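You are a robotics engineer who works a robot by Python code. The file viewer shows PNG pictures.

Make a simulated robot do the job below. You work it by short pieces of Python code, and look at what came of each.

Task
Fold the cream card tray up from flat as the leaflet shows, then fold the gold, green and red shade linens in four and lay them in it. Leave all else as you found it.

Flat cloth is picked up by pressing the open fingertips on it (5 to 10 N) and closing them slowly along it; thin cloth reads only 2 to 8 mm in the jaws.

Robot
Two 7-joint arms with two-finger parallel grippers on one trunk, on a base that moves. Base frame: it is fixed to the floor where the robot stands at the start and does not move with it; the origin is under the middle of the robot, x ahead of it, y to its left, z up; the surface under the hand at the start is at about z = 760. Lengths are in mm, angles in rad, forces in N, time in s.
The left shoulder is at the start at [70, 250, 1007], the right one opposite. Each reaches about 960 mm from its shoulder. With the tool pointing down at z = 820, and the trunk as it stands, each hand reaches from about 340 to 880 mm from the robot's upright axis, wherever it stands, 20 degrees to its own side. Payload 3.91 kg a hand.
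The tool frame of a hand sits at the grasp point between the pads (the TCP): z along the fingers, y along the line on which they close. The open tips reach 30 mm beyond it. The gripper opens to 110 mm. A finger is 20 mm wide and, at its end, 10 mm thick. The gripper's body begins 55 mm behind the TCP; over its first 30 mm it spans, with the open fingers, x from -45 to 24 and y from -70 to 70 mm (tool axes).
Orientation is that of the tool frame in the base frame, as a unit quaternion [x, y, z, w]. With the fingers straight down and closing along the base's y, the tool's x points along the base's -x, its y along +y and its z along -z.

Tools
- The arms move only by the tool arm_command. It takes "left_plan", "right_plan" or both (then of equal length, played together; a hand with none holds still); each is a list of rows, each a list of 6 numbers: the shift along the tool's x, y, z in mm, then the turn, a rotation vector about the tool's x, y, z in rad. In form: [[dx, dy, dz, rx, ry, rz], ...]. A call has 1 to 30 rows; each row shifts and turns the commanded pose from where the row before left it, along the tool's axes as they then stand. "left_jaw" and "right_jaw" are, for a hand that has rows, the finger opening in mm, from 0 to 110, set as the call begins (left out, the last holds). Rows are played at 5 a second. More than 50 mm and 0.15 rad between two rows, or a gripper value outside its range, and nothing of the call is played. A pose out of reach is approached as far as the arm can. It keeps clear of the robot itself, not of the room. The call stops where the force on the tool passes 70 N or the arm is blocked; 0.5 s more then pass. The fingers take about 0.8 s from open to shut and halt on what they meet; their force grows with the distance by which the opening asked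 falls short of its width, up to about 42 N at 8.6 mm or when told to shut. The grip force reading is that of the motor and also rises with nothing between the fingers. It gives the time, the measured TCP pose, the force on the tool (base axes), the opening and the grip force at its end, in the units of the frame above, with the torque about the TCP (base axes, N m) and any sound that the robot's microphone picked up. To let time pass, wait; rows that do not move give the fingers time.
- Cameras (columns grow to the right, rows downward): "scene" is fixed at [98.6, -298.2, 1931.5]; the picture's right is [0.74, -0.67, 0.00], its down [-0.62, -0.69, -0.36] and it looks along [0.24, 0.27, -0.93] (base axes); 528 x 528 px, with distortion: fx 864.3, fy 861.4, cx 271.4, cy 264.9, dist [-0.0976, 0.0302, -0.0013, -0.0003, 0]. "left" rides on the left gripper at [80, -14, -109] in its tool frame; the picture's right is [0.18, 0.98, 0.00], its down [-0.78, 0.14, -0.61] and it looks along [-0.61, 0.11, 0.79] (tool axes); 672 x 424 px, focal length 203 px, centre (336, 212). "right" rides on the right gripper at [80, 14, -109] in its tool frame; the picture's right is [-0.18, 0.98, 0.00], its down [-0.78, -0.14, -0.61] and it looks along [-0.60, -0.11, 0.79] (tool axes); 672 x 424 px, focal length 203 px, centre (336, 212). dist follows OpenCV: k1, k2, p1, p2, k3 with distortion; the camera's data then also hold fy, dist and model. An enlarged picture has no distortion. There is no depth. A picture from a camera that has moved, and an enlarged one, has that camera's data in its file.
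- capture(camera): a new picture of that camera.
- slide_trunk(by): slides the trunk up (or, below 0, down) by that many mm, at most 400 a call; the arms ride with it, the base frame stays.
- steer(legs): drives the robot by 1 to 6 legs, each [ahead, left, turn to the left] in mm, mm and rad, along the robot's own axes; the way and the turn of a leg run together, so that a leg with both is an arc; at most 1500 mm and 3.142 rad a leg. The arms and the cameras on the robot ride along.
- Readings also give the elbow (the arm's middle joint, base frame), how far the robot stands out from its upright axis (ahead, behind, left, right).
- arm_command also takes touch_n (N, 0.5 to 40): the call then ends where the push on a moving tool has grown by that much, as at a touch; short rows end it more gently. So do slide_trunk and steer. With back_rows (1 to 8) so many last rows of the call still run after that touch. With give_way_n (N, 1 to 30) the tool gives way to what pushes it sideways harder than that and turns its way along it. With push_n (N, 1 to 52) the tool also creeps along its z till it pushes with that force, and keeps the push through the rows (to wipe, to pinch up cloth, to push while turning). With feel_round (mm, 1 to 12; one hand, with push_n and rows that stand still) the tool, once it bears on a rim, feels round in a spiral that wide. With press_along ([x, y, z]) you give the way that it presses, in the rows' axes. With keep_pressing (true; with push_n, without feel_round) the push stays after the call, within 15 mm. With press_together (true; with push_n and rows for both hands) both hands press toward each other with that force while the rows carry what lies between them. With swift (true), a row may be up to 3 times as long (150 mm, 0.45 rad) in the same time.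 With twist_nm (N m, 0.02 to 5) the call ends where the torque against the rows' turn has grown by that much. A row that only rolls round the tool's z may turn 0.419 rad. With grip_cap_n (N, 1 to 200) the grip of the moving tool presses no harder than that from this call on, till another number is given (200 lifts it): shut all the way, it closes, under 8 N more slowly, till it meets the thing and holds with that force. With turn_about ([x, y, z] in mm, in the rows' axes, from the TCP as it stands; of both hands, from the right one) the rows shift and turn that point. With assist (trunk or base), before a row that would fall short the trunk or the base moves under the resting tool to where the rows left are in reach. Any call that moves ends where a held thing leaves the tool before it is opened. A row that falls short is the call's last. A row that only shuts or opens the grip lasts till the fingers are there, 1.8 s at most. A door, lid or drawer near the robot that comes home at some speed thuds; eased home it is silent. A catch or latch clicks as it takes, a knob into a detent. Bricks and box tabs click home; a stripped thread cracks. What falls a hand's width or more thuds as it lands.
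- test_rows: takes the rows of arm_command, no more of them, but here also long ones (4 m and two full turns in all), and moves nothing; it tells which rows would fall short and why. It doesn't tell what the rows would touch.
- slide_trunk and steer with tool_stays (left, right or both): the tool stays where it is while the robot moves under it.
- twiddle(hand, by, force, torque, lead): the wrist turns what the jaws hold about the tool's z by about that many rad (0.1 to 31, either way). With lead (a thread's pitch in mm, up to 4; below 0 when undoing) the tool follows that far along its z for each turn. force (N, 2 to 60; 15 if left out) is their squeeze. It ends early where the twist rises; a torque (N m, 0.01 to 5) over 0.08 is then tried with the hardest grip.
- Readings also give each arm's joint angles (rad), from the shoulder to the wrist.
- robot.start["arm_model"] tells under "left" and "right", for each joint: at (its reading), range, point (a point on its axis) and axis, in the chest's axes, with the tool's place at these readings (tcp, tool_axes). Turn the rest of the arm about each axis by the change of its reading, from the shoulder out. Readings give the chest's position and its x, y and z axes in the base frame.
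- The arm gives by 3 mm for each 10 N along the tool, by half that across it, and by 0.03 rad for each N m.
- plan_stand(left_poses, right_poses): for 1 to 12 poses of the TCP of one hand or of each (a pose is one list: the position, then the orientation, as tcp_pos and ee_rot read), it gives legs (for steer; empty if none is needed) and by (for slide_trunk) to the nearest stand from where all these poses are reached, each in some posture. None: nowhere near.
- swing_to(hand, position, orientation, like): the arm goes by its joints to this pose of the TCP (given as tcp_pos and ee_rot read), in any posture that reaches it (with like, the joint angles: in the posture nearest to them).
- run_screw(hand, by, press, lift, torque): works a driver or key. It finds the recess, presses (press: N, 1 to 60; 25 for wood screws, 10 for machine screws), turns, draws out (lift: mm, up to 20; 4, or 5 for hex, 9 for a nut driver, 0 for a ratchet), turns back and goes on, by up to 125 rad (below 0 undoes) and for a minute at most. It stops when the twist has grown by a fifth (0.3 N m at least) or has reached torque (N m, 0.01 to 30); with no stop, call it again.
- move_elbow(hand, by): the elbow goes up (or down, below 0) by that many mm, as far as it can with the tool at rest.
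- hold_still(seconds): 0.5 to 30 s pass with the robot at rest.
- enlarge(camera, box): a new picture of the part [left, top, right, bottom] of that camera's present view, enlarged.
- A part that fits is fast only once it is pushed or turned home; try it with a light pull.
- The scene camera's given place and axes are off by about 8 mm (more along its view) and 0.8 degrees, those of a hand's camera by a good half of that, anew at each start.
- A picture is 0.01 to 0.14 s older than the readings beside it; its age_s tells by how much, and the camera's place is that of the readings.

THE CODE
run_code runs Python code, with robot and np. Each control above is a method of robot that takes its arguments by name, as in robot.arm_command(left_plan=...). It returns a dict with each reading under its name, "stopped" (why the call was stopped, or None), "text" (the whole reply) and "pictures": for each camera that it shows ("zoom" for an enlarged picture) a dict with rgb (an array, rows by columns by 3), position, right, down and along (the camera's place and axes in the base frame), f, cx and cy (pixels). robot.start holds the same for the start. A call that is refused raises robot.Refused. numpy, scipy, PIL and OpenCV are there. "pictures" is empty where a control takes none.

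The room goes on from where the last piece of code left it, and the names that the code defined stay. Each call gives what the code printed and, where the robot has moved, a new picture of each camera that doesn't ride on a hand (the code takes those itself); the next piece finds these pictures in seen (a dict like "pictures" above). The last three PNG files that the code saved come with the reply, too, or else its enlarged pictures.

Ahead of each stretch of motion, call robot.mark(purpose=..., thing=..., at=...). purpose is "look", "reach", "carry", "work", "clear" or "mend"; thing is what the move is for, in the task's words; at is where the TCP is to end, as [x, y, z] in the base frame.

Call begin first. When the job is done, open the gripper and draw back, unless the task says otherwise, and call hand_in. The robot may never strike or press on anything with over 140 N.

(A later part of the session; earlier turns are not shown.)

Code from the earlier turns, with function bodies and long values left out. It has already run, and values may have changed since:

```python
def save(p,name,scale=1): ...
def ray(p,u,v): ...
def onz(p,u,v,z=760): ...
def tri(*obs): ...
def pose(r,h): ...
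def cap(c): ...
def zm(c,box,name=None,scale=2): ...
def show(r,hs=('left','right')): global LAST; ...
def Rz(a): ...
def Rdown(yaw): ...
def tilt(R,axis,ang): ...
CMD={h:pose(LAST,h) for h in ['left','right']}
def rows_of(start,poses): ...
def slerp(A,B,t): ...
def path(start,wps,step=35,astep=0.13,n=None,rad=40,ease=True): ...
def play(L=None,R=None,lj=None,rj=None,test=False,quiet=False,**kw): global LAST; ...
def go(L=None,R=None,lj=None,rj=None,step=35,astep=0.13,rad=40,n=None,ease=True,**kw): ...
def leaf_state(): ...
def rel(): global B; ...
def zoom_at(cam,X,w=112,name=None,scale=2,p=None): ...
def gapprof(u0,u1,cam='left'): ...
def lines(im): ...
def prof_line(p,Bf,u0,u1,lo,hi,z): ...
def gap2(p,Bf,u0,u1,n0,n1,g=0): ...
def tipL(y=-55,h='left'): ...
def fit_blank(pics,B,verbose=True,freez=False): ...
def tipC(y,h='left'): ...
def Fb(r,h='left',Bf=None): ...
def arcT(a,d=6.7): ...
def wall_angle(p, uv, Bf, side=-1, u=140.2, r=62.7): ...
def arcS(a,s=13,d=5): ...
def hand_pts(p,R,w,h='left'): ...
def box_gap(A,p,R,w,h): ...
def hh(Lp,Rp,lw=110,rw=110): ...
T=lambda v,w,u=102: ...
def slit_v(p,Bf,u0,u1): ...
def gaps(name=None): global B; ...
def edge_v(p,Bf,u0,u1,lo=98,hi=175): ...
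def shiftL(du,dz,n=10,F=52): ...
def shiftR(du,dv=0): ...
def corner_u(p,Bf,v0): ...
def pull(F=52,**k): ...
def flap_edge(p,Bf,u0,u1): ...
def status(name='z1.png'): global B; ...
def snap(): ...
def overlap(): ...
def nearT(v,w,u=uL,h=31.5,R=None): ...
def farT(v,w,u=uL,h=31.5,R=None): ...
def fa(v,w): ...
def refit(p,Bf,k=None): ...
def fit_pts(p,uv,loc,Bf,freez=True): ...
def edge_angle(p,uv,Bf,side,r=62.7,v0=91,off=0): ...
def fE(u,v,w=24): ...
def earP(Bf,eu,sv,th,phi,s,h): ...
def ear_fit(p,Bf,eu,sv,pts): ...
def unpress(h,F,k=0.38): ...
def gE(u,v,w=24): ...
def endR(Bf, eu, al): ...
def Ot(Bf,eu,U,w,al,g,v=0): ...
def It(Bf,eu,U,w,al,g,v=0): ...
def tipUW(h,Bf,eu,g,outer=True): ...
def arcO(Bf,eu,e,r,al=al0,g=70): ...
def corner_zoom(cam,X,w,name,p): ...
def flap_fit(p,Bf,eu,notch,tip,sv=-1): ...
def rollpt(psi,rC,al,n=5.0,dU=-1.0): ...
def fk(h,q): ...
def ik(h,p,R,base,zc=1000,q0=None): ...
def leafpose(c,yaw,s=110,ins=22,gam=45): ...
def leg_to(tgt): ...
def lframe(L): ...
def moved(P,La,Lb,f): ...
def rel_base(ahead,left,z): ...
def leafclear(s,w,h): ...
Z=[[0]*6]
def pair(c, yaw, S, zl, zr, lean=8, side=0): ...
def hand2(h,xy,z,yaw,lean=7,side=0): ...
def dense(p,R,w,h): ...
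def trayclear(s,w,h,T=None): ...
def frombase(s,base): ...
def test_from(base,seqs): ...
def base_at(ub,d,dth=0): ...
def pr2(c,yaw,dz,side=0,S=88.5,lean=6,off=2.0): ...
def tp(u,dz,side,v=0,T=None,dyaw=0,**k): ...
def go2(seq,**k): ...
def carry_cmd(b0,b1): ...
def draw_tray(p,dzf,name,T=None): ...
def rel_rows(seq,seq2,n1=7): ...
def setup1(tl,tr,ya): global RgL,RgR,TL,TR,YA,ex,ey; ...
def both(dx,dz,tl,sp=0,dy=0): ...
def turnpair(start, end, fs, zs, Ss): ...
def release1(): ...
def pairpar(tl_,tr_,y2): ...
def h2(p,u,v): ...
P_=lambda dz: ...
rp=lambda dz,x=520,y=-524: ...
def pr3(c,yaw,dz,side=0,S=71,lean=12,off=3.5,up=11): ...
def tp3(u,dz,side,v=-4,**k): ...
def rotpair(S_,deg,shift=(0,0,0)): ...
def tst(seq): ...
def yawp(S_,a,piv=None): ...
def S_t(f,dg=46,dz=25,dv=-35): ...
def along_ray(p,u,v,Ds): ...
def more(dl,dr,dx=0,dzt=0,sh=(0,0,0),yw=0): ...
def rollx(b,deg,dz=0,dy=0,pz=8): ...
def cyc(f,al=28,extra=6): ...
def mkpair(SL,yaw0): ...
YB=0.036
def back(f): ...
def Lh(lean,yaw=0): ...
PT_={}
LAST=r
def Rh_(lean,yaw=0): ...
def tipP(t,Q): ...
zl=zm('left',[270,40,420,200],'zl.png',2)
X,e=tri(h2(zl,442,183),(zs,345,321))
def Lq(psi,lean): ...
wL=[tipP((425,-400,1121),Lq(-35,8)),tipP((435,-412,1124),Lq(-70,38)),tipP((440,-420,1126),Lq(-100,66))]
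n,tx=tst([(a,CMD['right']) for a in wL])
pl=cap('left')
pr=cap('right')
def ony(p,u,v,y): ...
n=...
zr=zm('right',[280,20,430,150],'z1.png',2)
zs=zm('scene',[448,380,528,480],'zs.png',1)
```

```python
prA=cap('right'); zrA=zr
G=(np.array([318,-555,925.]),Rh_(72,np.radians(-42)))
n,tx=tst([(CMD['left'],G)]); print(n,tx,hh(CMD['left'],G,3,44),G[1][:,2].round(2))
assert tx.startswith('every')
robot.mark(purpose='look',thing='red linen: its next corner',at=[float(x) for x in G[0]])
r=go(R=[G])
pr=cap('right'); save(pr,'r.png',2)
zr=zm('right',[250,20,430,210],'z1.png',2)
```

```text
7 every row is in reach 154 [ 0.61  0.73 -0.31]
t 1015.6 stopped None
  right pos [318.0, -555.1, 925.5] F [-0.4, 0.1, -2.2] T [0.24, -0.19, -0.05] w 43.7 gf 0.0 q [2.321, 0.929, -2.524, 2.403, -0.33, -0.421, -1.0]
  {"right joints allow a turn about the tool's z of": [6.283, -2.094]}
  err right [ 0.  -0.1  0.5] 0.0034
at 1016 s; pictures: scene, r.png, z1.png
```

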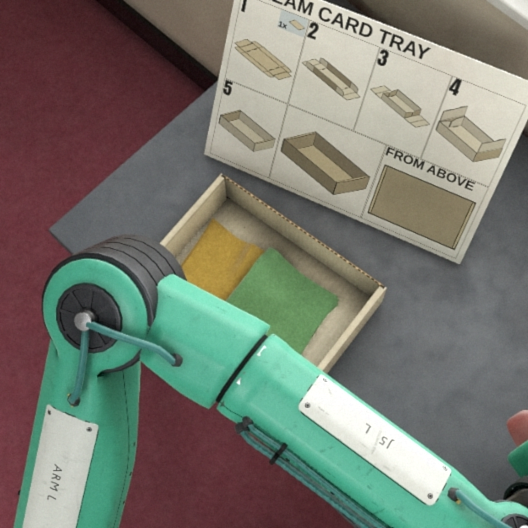

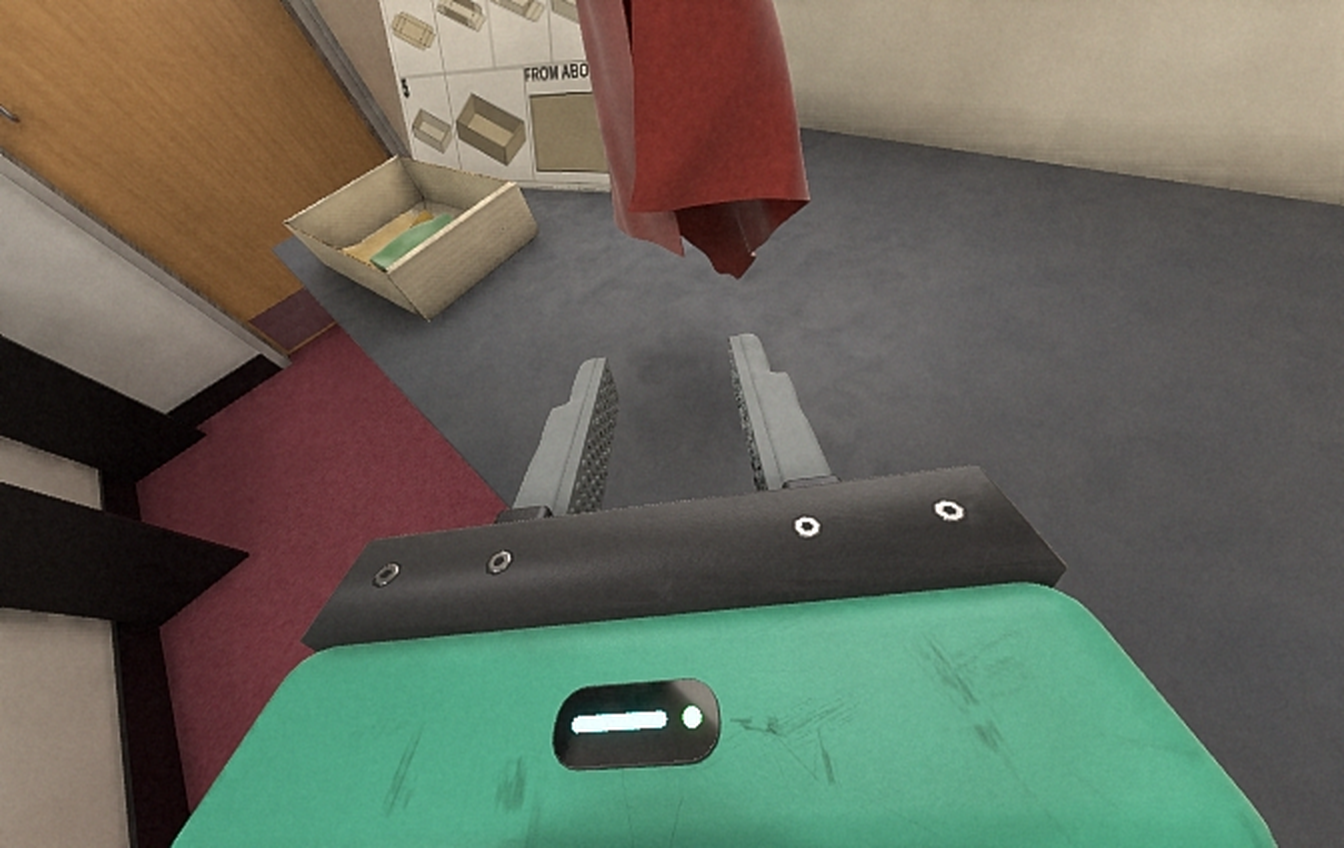

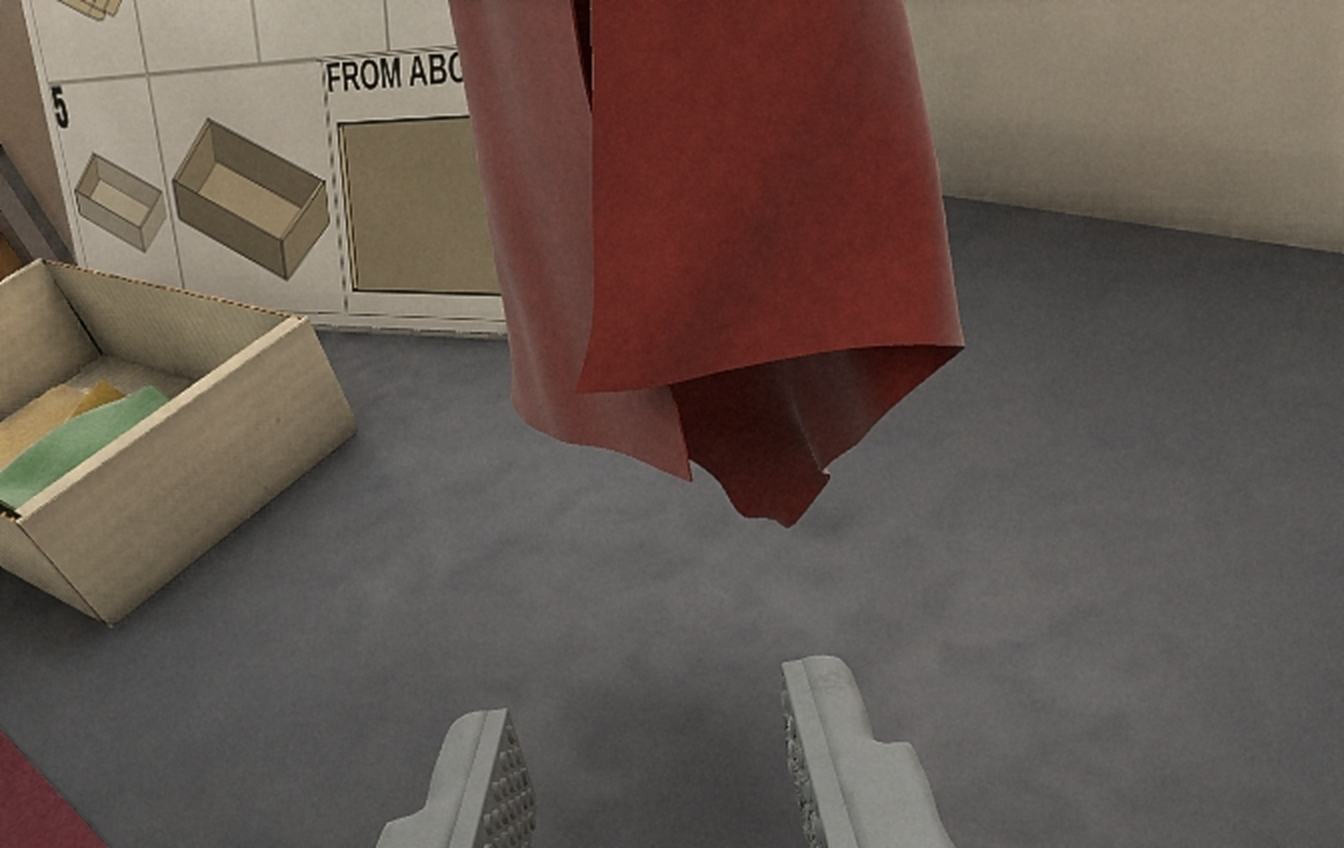

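```python
tipL=CMD['left'][0]+CMD['left'][1]@[0,0,30]
for n,a,b in [('A',(577,392),(370,355)),('B',(691,481),(520,595)),('bottom',(790,527),(903,723)),('Afold',(963,347),(898,657)),('Afold2',(963,347),(735,612)),('pleat',(826,472),(824,668))]:
    X,e=tri(h2(zr,*a),h2(zrA,*b)); PT_[n]=X; print(n,X.round(),round(np.linalg.norm(X-tipL)),e)
zr2=zm('right',[270,0,380,140],'z1.png',2)
```

```text
A [ 393. -444.  927.] 206 [4.4, 4.4]
B [ 410. -460.  896.] 235 [1.2, 1.2]
bottom [ 489. -420.  812.] 318 [2.6, 2.6]
Afold [ 467. -499.  911.] 231 [0.7, 0.7]
Afold2 [ 443. -512.  930.] 217 [3.9, 3.9]
pleat [ 464. -458.  867.] 263 [0.9, 0.9]
at 1016 s; pictures: z1.png
```

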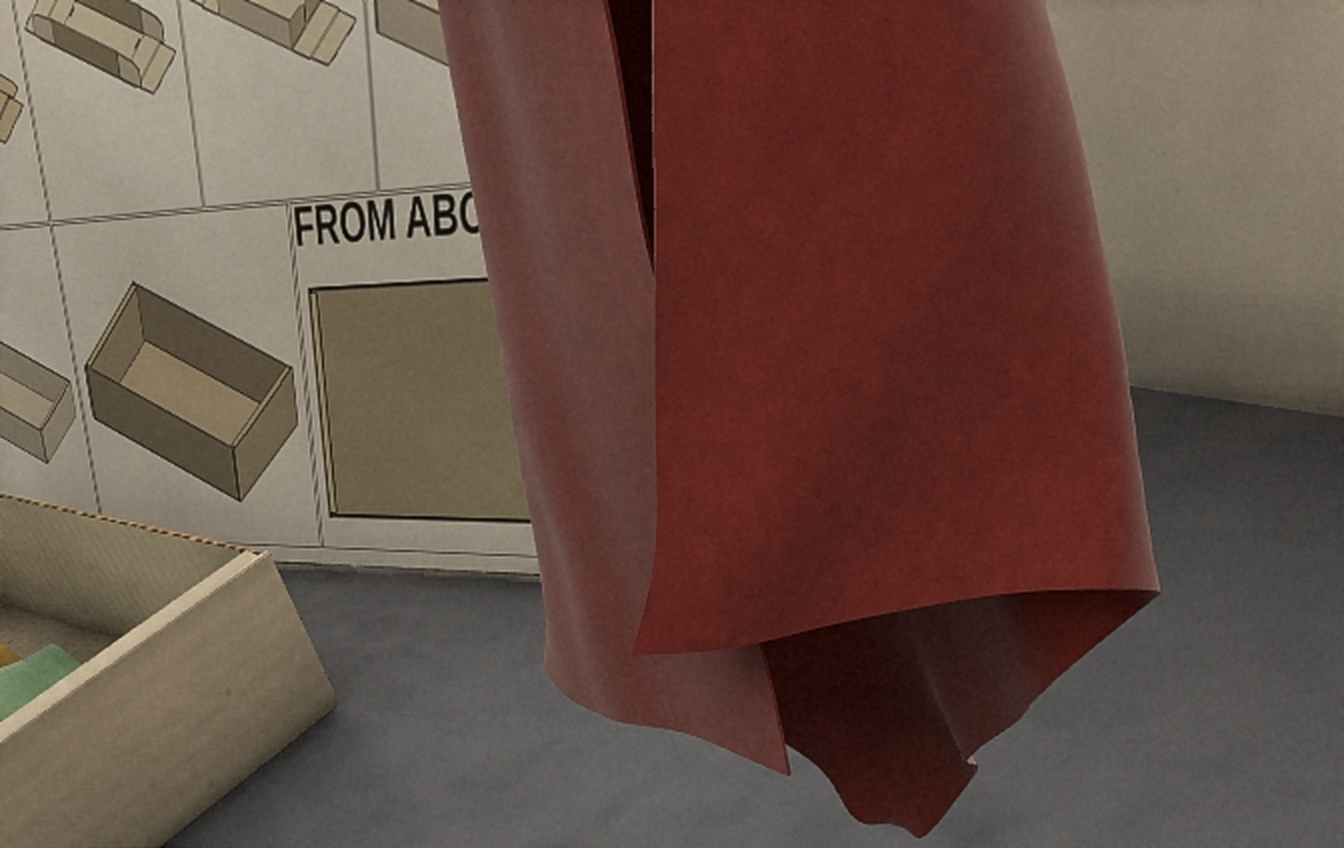

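```python
Bc=PT_['B']; QB=Rh_(87,np.radians(3))
GB=tipP(Bc+np.array([0,0,7])+QB[:,2]*20,QB)
preB=(GB[0]-QB[:,2]*42,QB)
mid=(np.array([372,-565,912.]),Rh_(82,np.radians(-15)))
n,tx=tst([(CMD['left'],s) for s in (mid,preB,GB)]); print(n,tx,hh(CMD['left'],GB,3,44),preB[0].round(),hand_pts(*GB,44,'right')[:,2].min())
assert tx.startswith('every')
robot.mark(purpose='mend',thing='red linen: take the second corner',at=[float(x) for x in GB[0]])
r=go(R=[mid,preB],rj=36)
zrB=zm('right',[270,70,410,230],'z1.png',2)
```

```text
9 every row is in reach 158 [ 415. -512.  906.] 861.7082007418718
t 1018.9 stopped None
  right pos [415.1, -512.1, 906.0] F [0.3, 0.5, -2.0] T [0.3, 0.04, 0.04] w 35.7 gf 0.1 q [1.222, 0.82, -1.302, 1.649, -0.326, 0.834, -1.491]
  {"right joints allow a turn about the tool's z of": [5.236, -1.92]}
  err right [0.17 0.1  0.03] 0.0054
at 1019 s; pictures: scene, z1.png
```

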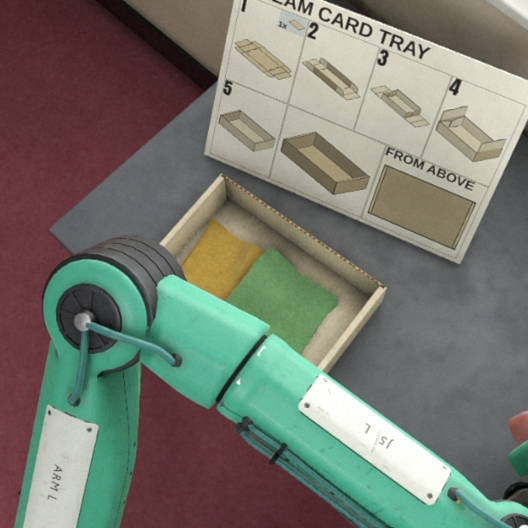

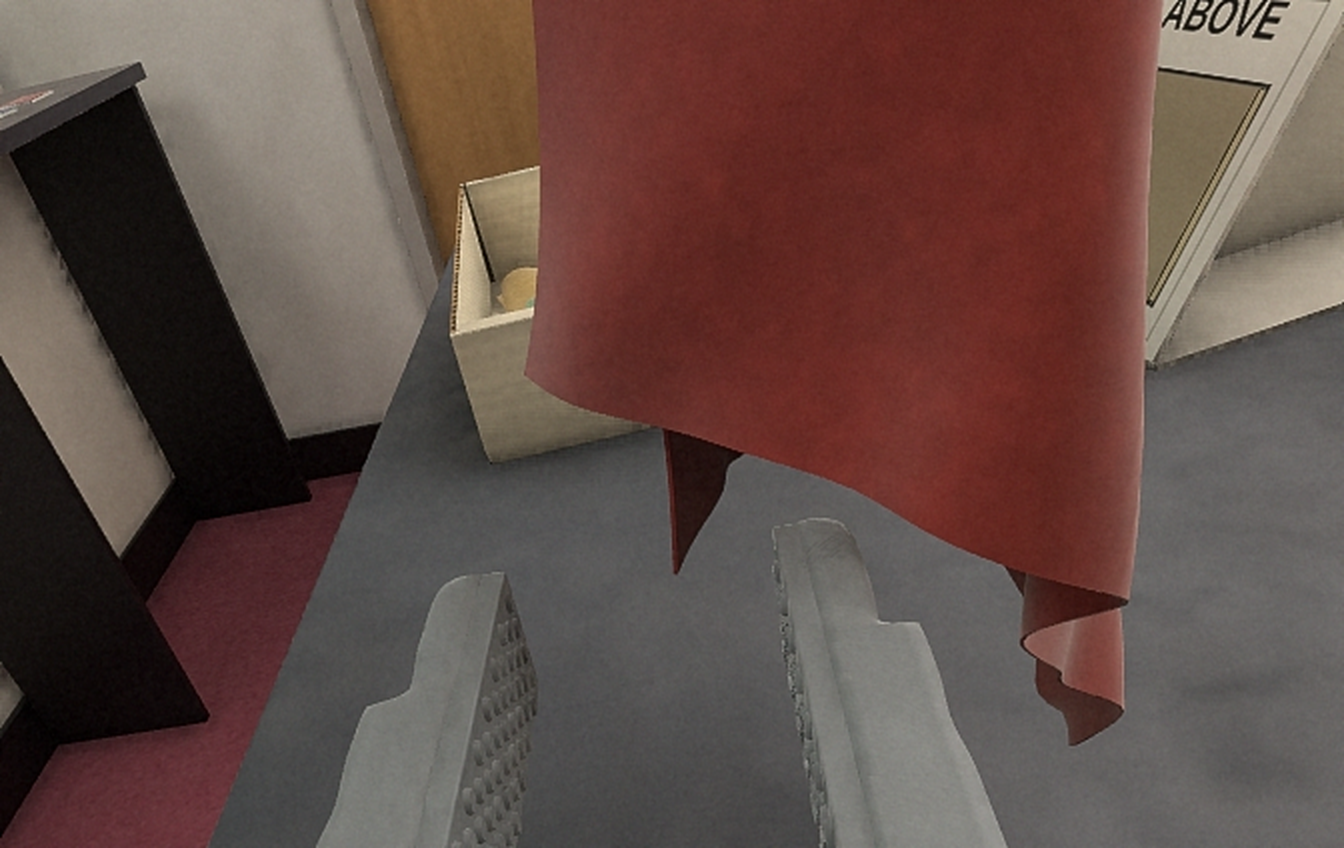

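```python
pR,QR=pose(LAST,'right')
X,e=tri(h2(zrB,677,574),h2(zr,691,481),h2(zrA,520,595)); print('B',X.round(),(QR.T@(X-pR)).round(),e)
X2,e=tri(h2(zrB,677,574),h2(zr,691,481)); print('B',X2.round(),(QR.T@(X2-pR)).round(),e)
XA,e=tri(h2(zrB,525,374),h2(zr,577,392)); print('A',XA.round(),(QR.T@(XA-pR)).round(),e)
XF,e=tri(h2(zrB,1128,600),h2(zr,963,347)); print('fold',XF.round(),(QR.T@(XF-pR)).round(),e)
for uv in [(665,428),(745,452),(860,492)]:
    best=min(((max(tri(h2(zrB,*uv),h2(zr,u,v))[1]),u,v) for u,v in [(u,np.interp(u,[577,630,680,760,850,963],[392,391,382,364,350,347])) for u in range(580,960,6)]))
    X3,e=tri(h2(zrB,*uv),h2(zr,*best[1:])); print('Ahem',X3.round(),(QR.T@(X3-pR)).round(),e,best[1])
```

```text
B [ 412. -459.  895.] [-9.  1. 54.] [1.4, 1.3, 1.9]
B [ 413. -458.  894.] [-10.   3.  54.] [0.8, 0.8]
A [ 393. -447.  925.] [ 23. -16.  66.] [1.8, 1.8]
fold [ 475. -494.  906.] [ 1. 61. 13.] [0.6, 0.6]
Ahem [ 412. -437.  911.] [ 8.  4. 75.] [0.0, 0.0] 622
Ahem [ 426. -449.  910.] [ 7. 17. 61.] [0.0, 0.0] 694
Ahem [ 443. -478.  916.] [12. 31. 31.] [0.0, 0.0] 826
at 1019 s; pictures: none, as the robot has not moved
```

```python
pR,QR=CMD['right']
G=(pR+QR@[-2,2,44],QR)
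r=go(R=[G],rj=24,step=20,quiet=True)
zc=zm('right',[290,110,390,230],'z0.png',1)
r=robot.arm_command(right_plan=Z*2,right_jaw=0); LAST=r; show(r,('right',))
zc=zm('right',[290,110,390,230],'z1.png',2)
```

```text
t 1022.5 stopped None
  right pos [413.9, -468.3, 901.8] F [0.5, 0.4, -1.9] T [0.29, 0.04, 0.07] w 1.8 gf 20.9 q [1.227, 0.742, -1.318, 1.649, -0.367, 0.757, -1.464]
  {'left_mean force': [0.27, -1.0, 0.05], 'right_mean force': [0.38, 0.27, -1.91], "right joints allow a turn about the tool's z of": [5.411, -1.92]}
at 1023 s; pictures: scene, z0.png, z1.png
```

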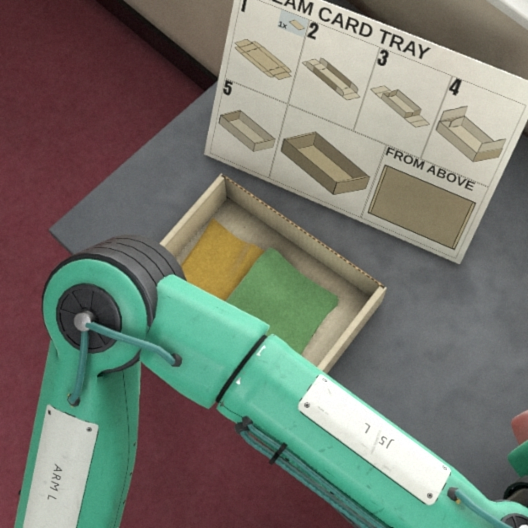

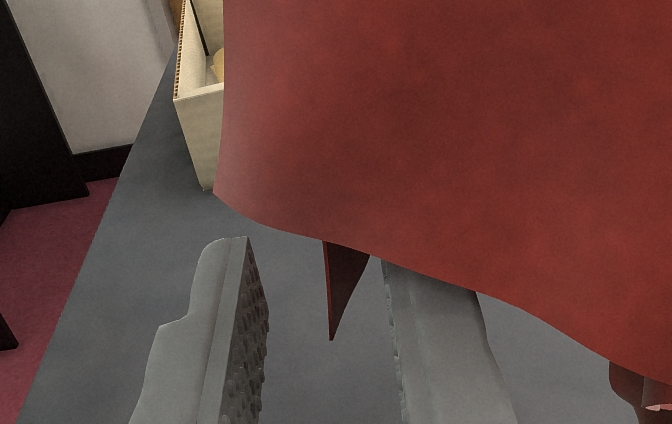

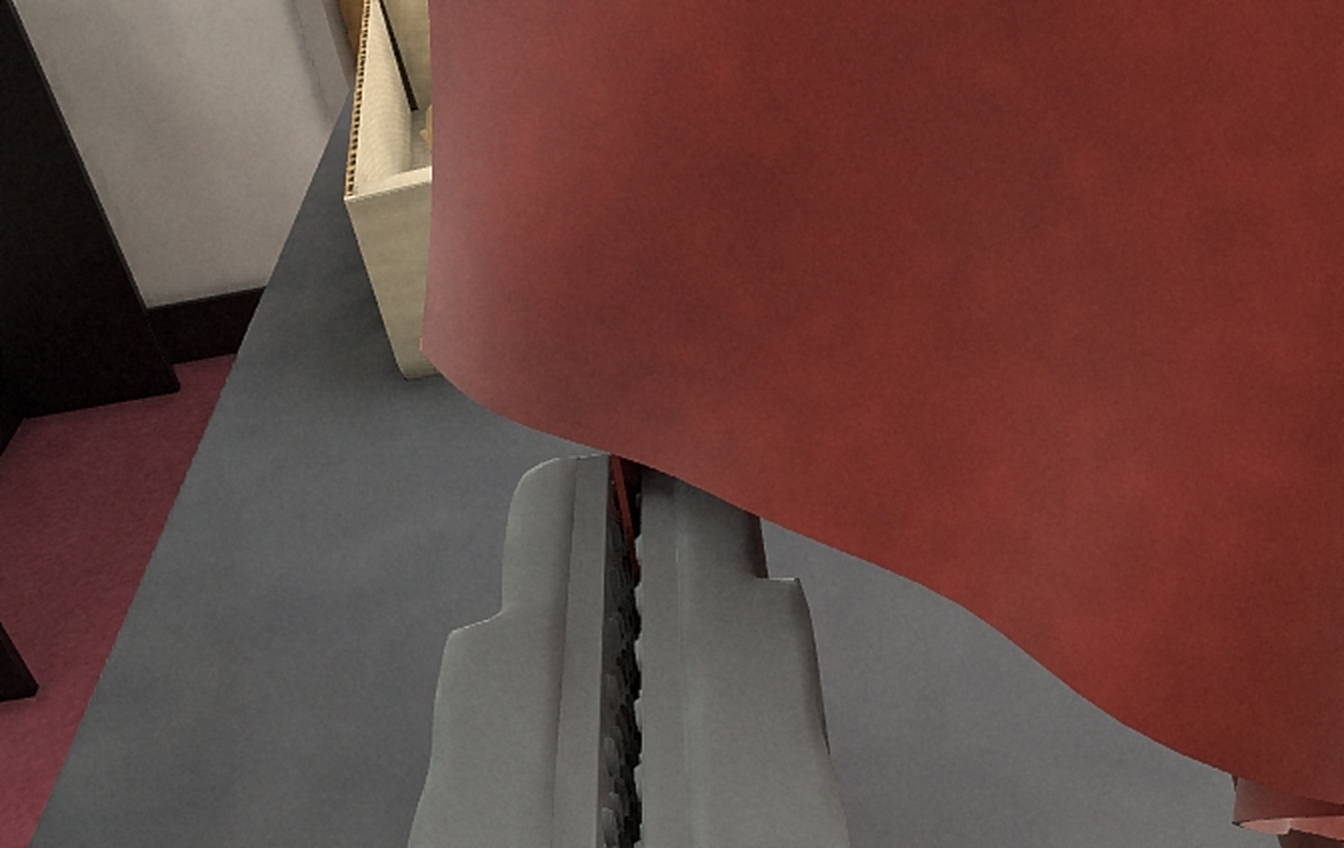

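```python
def padP(t,Q): return (np.array(t,float)-Q@[0,0,15],Q)
seq=[(padP((428,-412,1128),Lq(-70,40)),padP((368,-458,913),Rh_(84,np.radians(-8)))),
     (padP((430,-375,1105),Lq(-35,12)),padP((385,-510,931),Rh_(62,np.radians(-8)))),
     (padP((430,-345,1075),Lq(-10,-5)),padP((422,-550,995),Rh_(30))),
     (padP((430,-332,1060),Lh(10)),padP((438,-558,1064),Rh_(8)))]
N=max(len(path(CMD['left'],[a for a,b in seq])),len(path(CMD['right'],[b for a,b in seq])))
# same timing for both hands: interpolate segment by segment
def both_path(seq,ns):
    L=[];R=[];pa,pb=CMD['left'],CMD['right']
    for (a,b),n in zip(seq,ns):
        for k in range(1,n+1):
            f=k/n; L.append((pa[0]+(a[0]-pa[0])*f,slerp(pa[1],a[1],f))); R.append((pb[0]+(b[0]-pb[0])*f,slerp(pb[1],b[1],f)))
        pa,pb=a,b
    return L,R
L,R=both_path(seq,[6,6,5,3])
print([int(np.linalg.norm(a[0]+a[1]@[0,0,15]-b[0]-b[1]@[0,0,15])) for a,b in zip([CMD['left']]+L,[CMD['right']]+R)],min(hh(a,b,3,3) for a,b in zip(L,R)))
rl_,rr_=rows_of(CMD['left'],L),rows_of(CMD['right'],R)
print(max(np.linalg.norm(x[3:]) for x in rl_+rr_),max(np.linalg.norm(x[:3]) for x in rl_+rr_))
t=robot.test_rows(left_plan=rl_,right_plan=rr_); print(t['text'])
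```

```text
[234, 232, 231, 229, 228, 228, 227, 224, 221, 220, 220, 222, 224, 218, 214, 213, 215, 220, 218, 220, 226] 117
0.12957989583111554 24.217013059583262
every row is in reach
at 1023 s; pictures: scene
```

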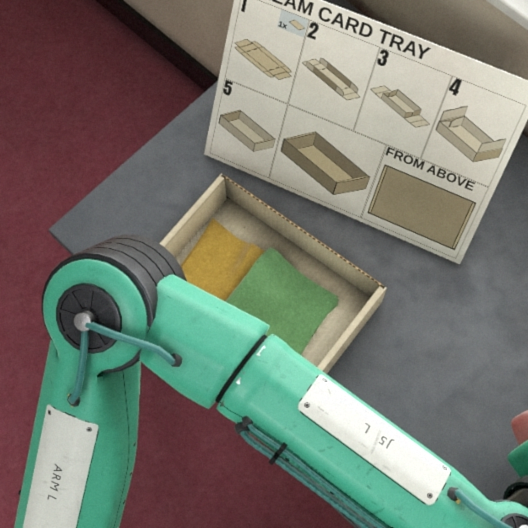

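```python
robot.mark(purpose='mend',thing='red linen: hang it flat from two corners',at=[float(x) for x in R[-1][0]])
r=play(L,R)
robot.hold_still(seconds=0.8)
pl=cap('left'); pr=cap('right'); save(pl,'l.png',2); save(pr,'r.png',2)
```

```text
t 1027.2 stopped None
  left pos [429.7, -328.9, 1075.3] F [0.3, -0.9, -0.2] T [0.12, 0.02, -0.03] w 1.8 gf 21.5 q [2.108, 0.447, -1.735, 1.367, 2.135, -1.597, -0.641]
  right pos [438.1, -559.8, 1079.4] F [-0.3, 0.2, -0.9] T [0.0, -0.02, -0.03] w 1.8 gf 21.0 q [2.265, 0.476, -1.981, 1.386, -0.878, 1.534, -0.77]
  {"left joints allow a turn about the tool's z of": [2.443, -4.014], "right joints allow a turn about the tool's z of": [4.014, -2.269]}
  err left [-0.21  0.5   0.53] 0.0039
  err right [0.02 0.29 0.55] 0.0055
at 1028 s; pictures: scene, l.png, r.png
```

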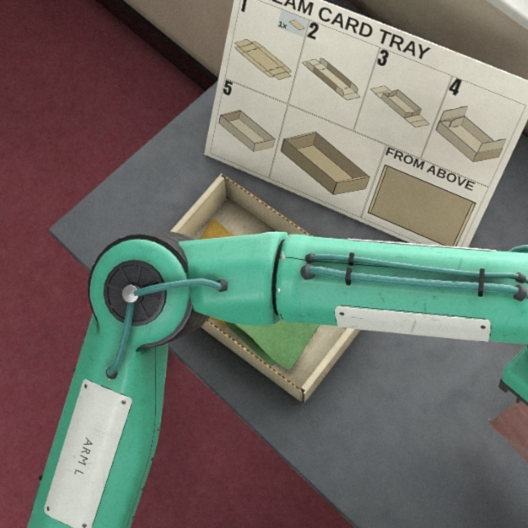

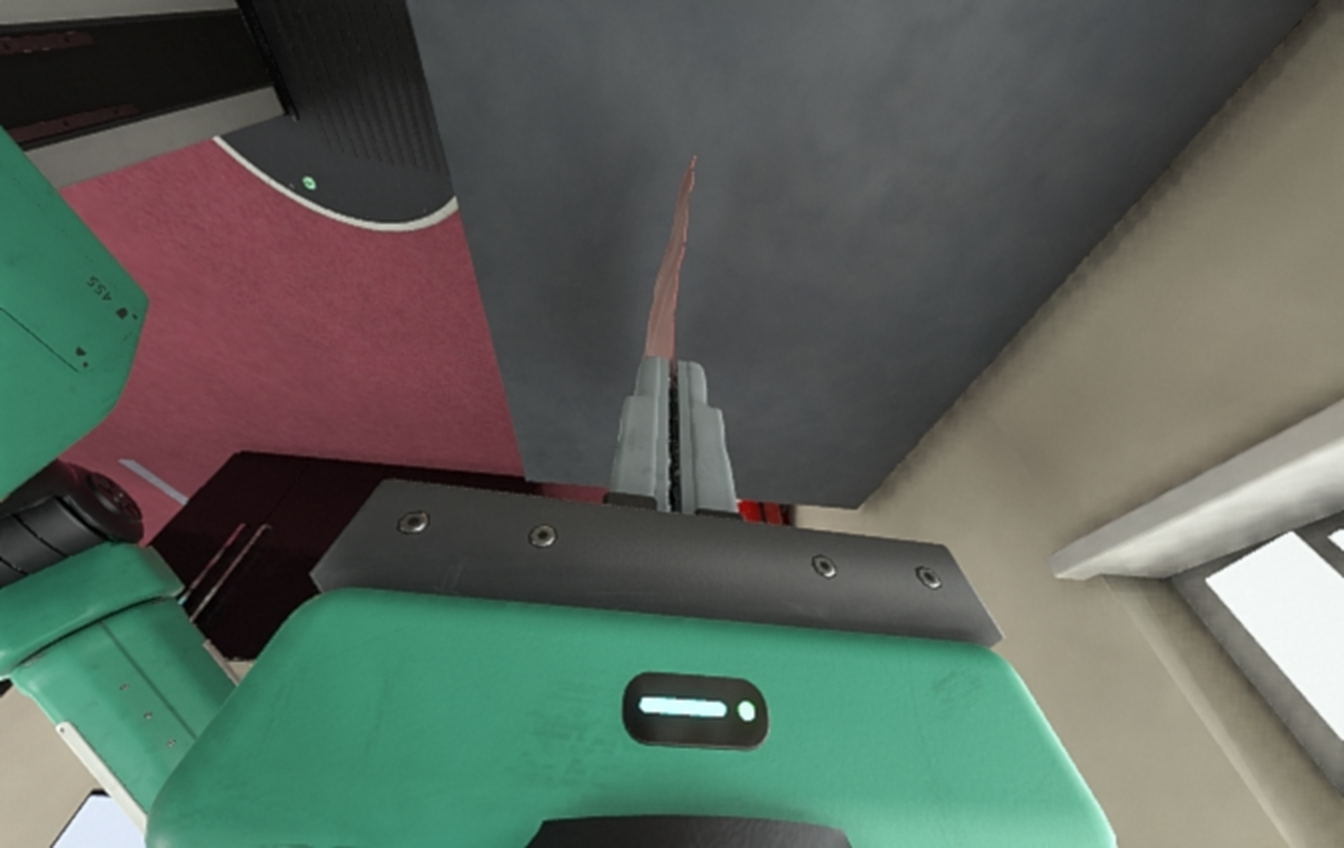

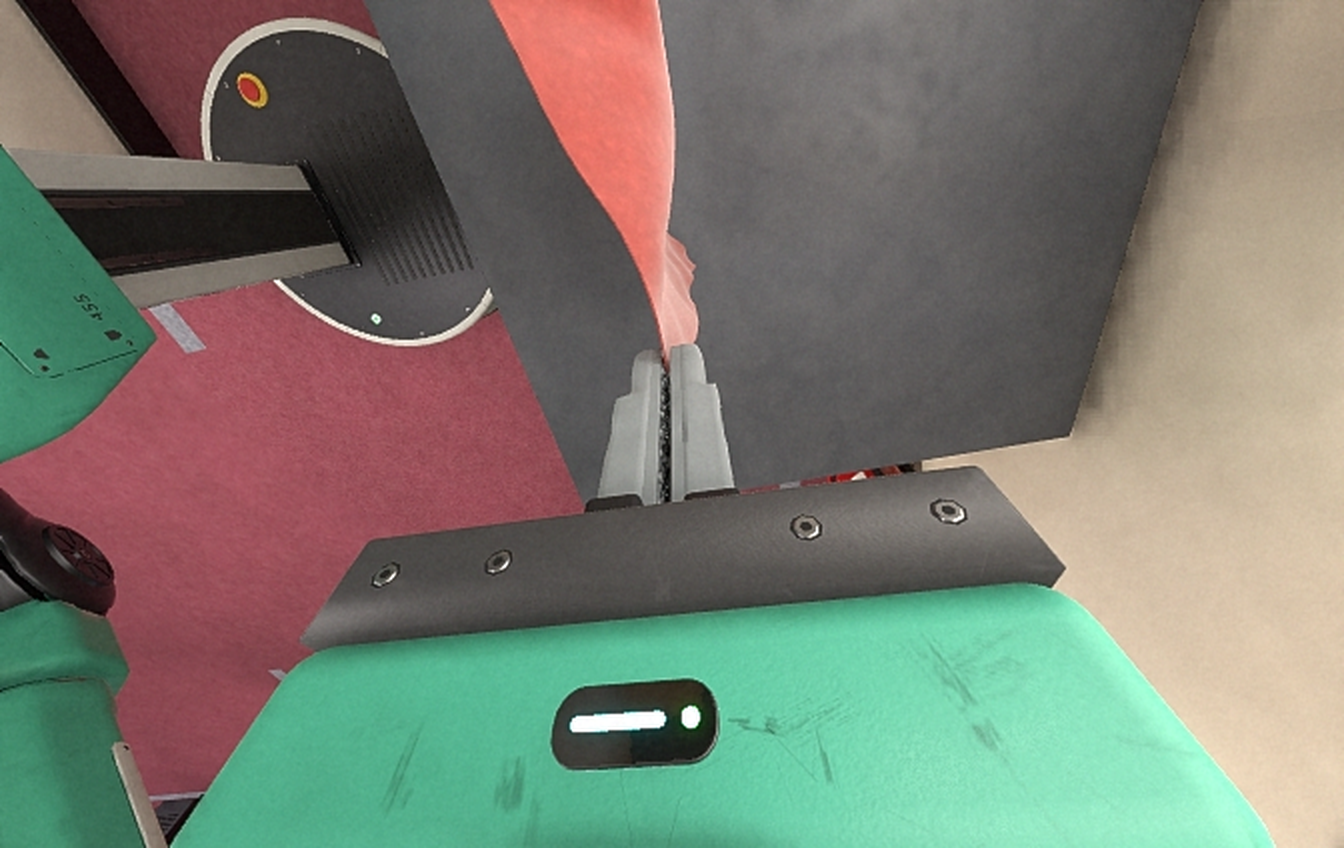

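```python
ps=cap('scene'); pl=cap('left'); zs=zm('scene',[458,380,528,460],'zs.png',1); zl=zm('left',[310,50,380,130],'zl.png',1)
X,e=tri(h2(pl,695,156),(ps,489,424)); print('bottom-left',X.round(),e)
YC=-445
def hang(x,dz,lean,S=236,ya=YB,yc=YC,lat=(8,7)):
    e_=np.array([np.cos(ya),np.sin(ya),0]); n_=np.array([-np.sin(ya),np.cos(ya),0]); c=np.array([x,yc,0])
    out=[]
    for sg,z,la in((1,762.3,-lat[0]),(-1,766.7,lat[1])):
        Q=tilt(tilt(Rdown(ya-np.pi/2),e_,np.radians(la)),n_,np.radians(lean))
        out.append(padP(c+sg*S/2*n_+[0,0,z+dz],Q))
    return tuple(out)
print(hang(450,30,38)[0][1][:,2].round(2))
st1=[hang(468,268,0),hang(452,245,-6),hang(405,205,-10),hang(352,158,-6),hang(345,138,6),hang(392,112,20)]
st2=[hang(432,72,32),hang(458,28,38),hang(490,32,38),hang(495,90,25)]
print(tst(st1+st2),[hh(a,b,3,3) for a,b in st1+st2])
```

```text
bottom-left [ 439. -319.  797.] [2.6, 2.6]
[-0.6  -0.16 -0.78]
(16, 'every row is in reach') [121, 121, 121, 121, 121, 121, 120, 120, 120, 120]
at 1029 s; pictures: scene, zs.png, zl.png
```

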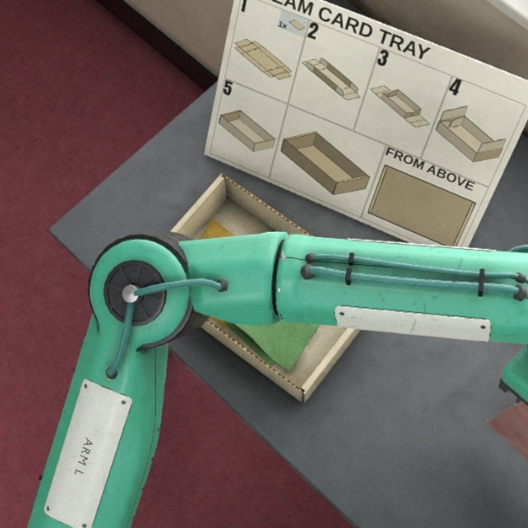

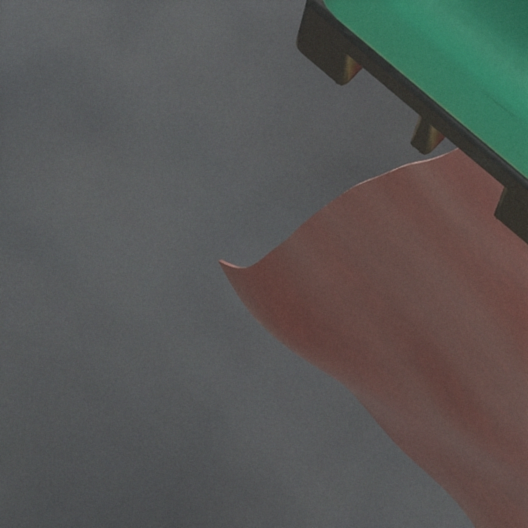

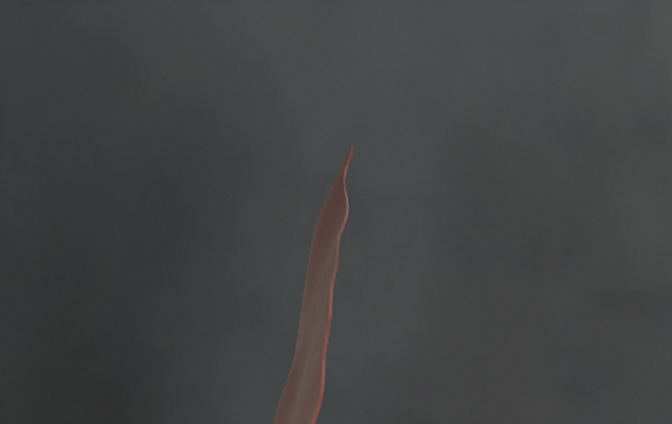

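```python
st1=[hang(484,292,0),hang(455,255,-6),hang(410,208,-10),hang(356,158,-6),hang(348,138,6),hang(392,112,20)]
assert tst(st1)[1].startswith('every')
robot.mark(purpose='work',thing='red linen: first fold',at=[float(x) for x in st1[-1][1][0]])
r=go2(st1,step=20,rad=20)
pl=cap('left'); pr=cap('right'); save(pl,'l.png',2); save(pr,'r.png',2)
```

```text
t 1033.8 stopped None
  left pos [393.5, -324.6, 888.3] F [0.1, -0.2, 0.1] T [0.03, -0.04, 0.0] w 1.8 gf 21.3 q [1.854, 0.471, -1.843, 1.473, 2.196, -1.541, -0.62]
  right pos [401.3, -563.7, 892.8] F [-0.1, 0.6, -0.3] T [-0.05, -0.02, 0.02] w 1.8 gf 21.0 q [2.009, 0.497, -2.075, 1.499, -0.819, 1.475, -0.752]
  {"left joints allow a turn about the tool's z of": [2.443, -4.014], "right joints allow a turn about the tool's z of": [4.014, -2.443]}
  err left [0.75 0.21 0.04] 0.0058
  err right [-0.1   0.87  0.11] 0.0023
at 1034 s; pictures: scene, l.png, r.png
```

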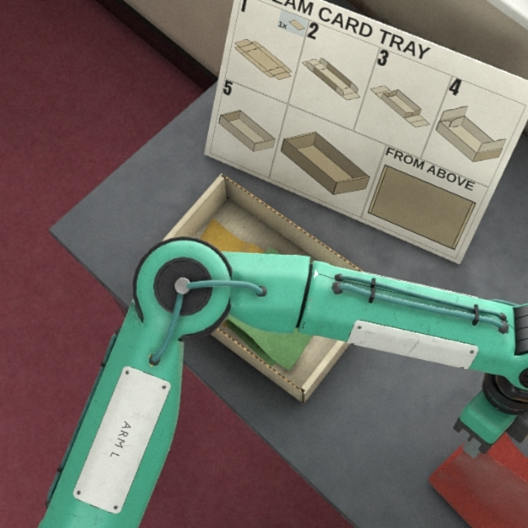

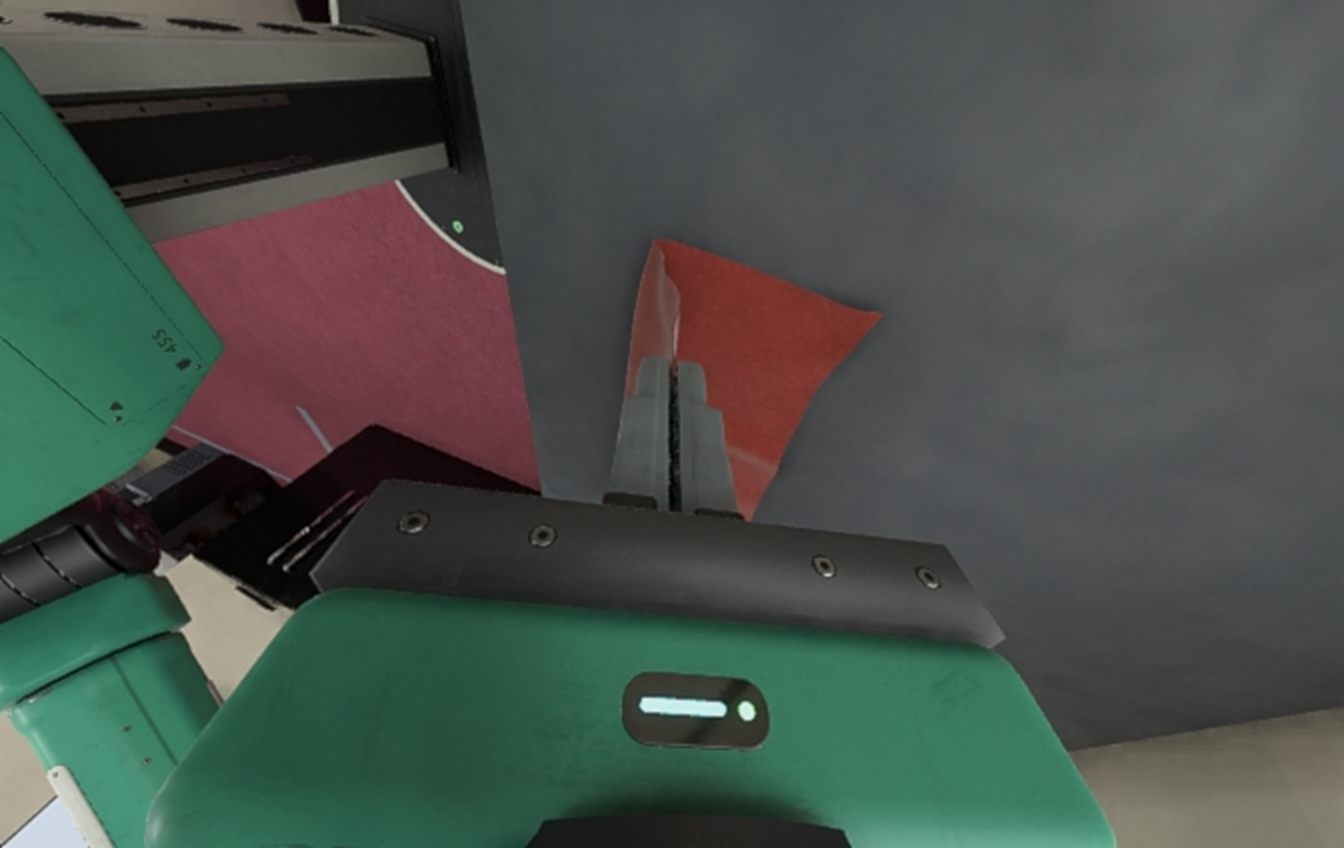

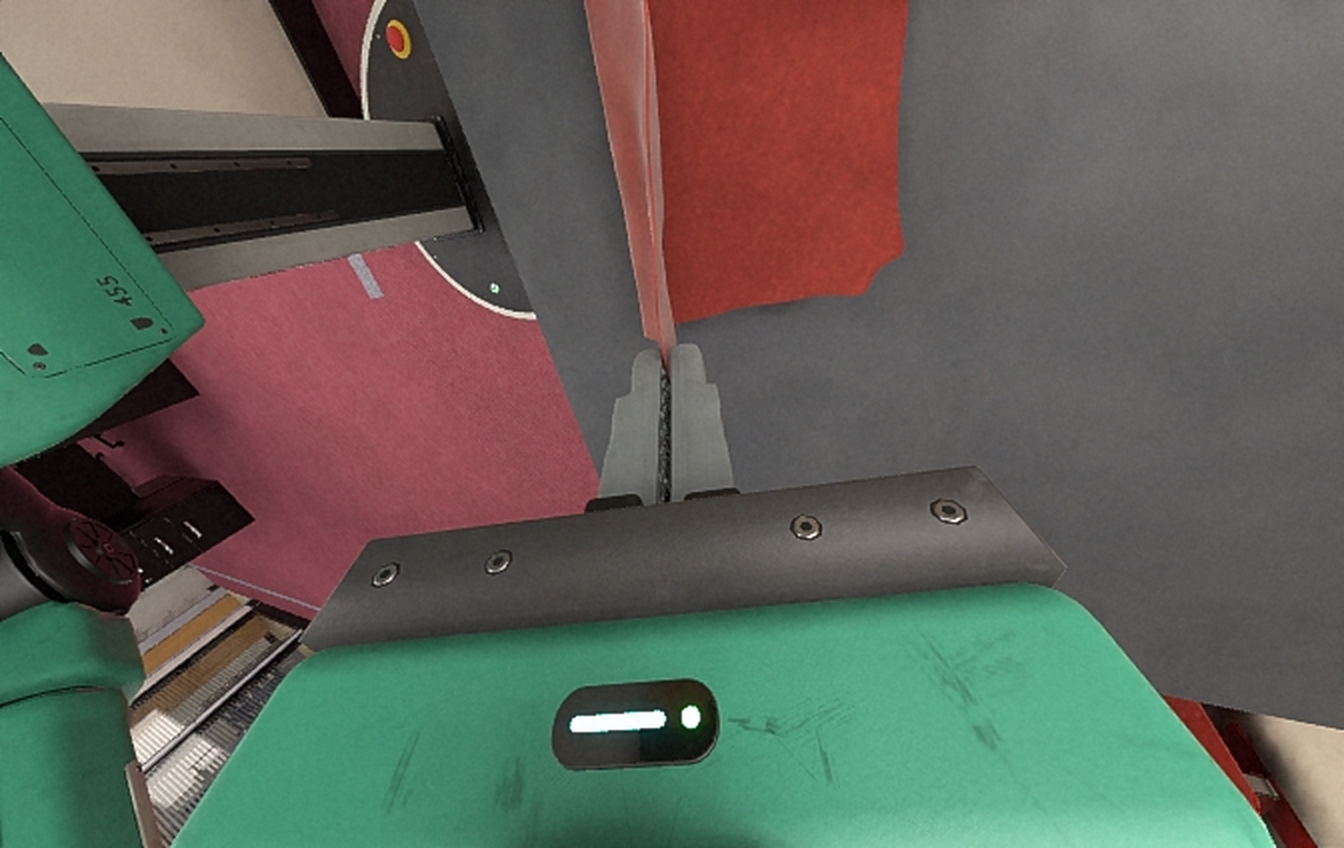

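```python
zr=zm('right',[380,80,480,180],'z1.png',2)
zl=zm('left',[310,105,460,265],'zl.png',2)
print([onz(*h2(pr,u,v),767).round().tolist() for u,v in [(903,250),(865,293),(908,0),(680,322),(645,335)]])
print([onz(*h2(pl,u,v),763).round().tolist() for u,v in [(881,316),(655,240),(822,385),(775,475),(752,520)]])
```

```text
[[474.0, -542.0, 767.0], [460.0, -561.0, 767.0], [464.0, -455.0, 767.0], [357.0, -574.0, 767.0], [332.0, -582.0, 767.0]]
[[462.0, -315.0, 763.0], [334.0, -320.0, 763.0], [456.0, -367.0, 763.0], [462.0, -458.0, 763.0], [467.0, -523.0, 763.0]]
at 1034 s; pictures: z1.png, zl.png
```

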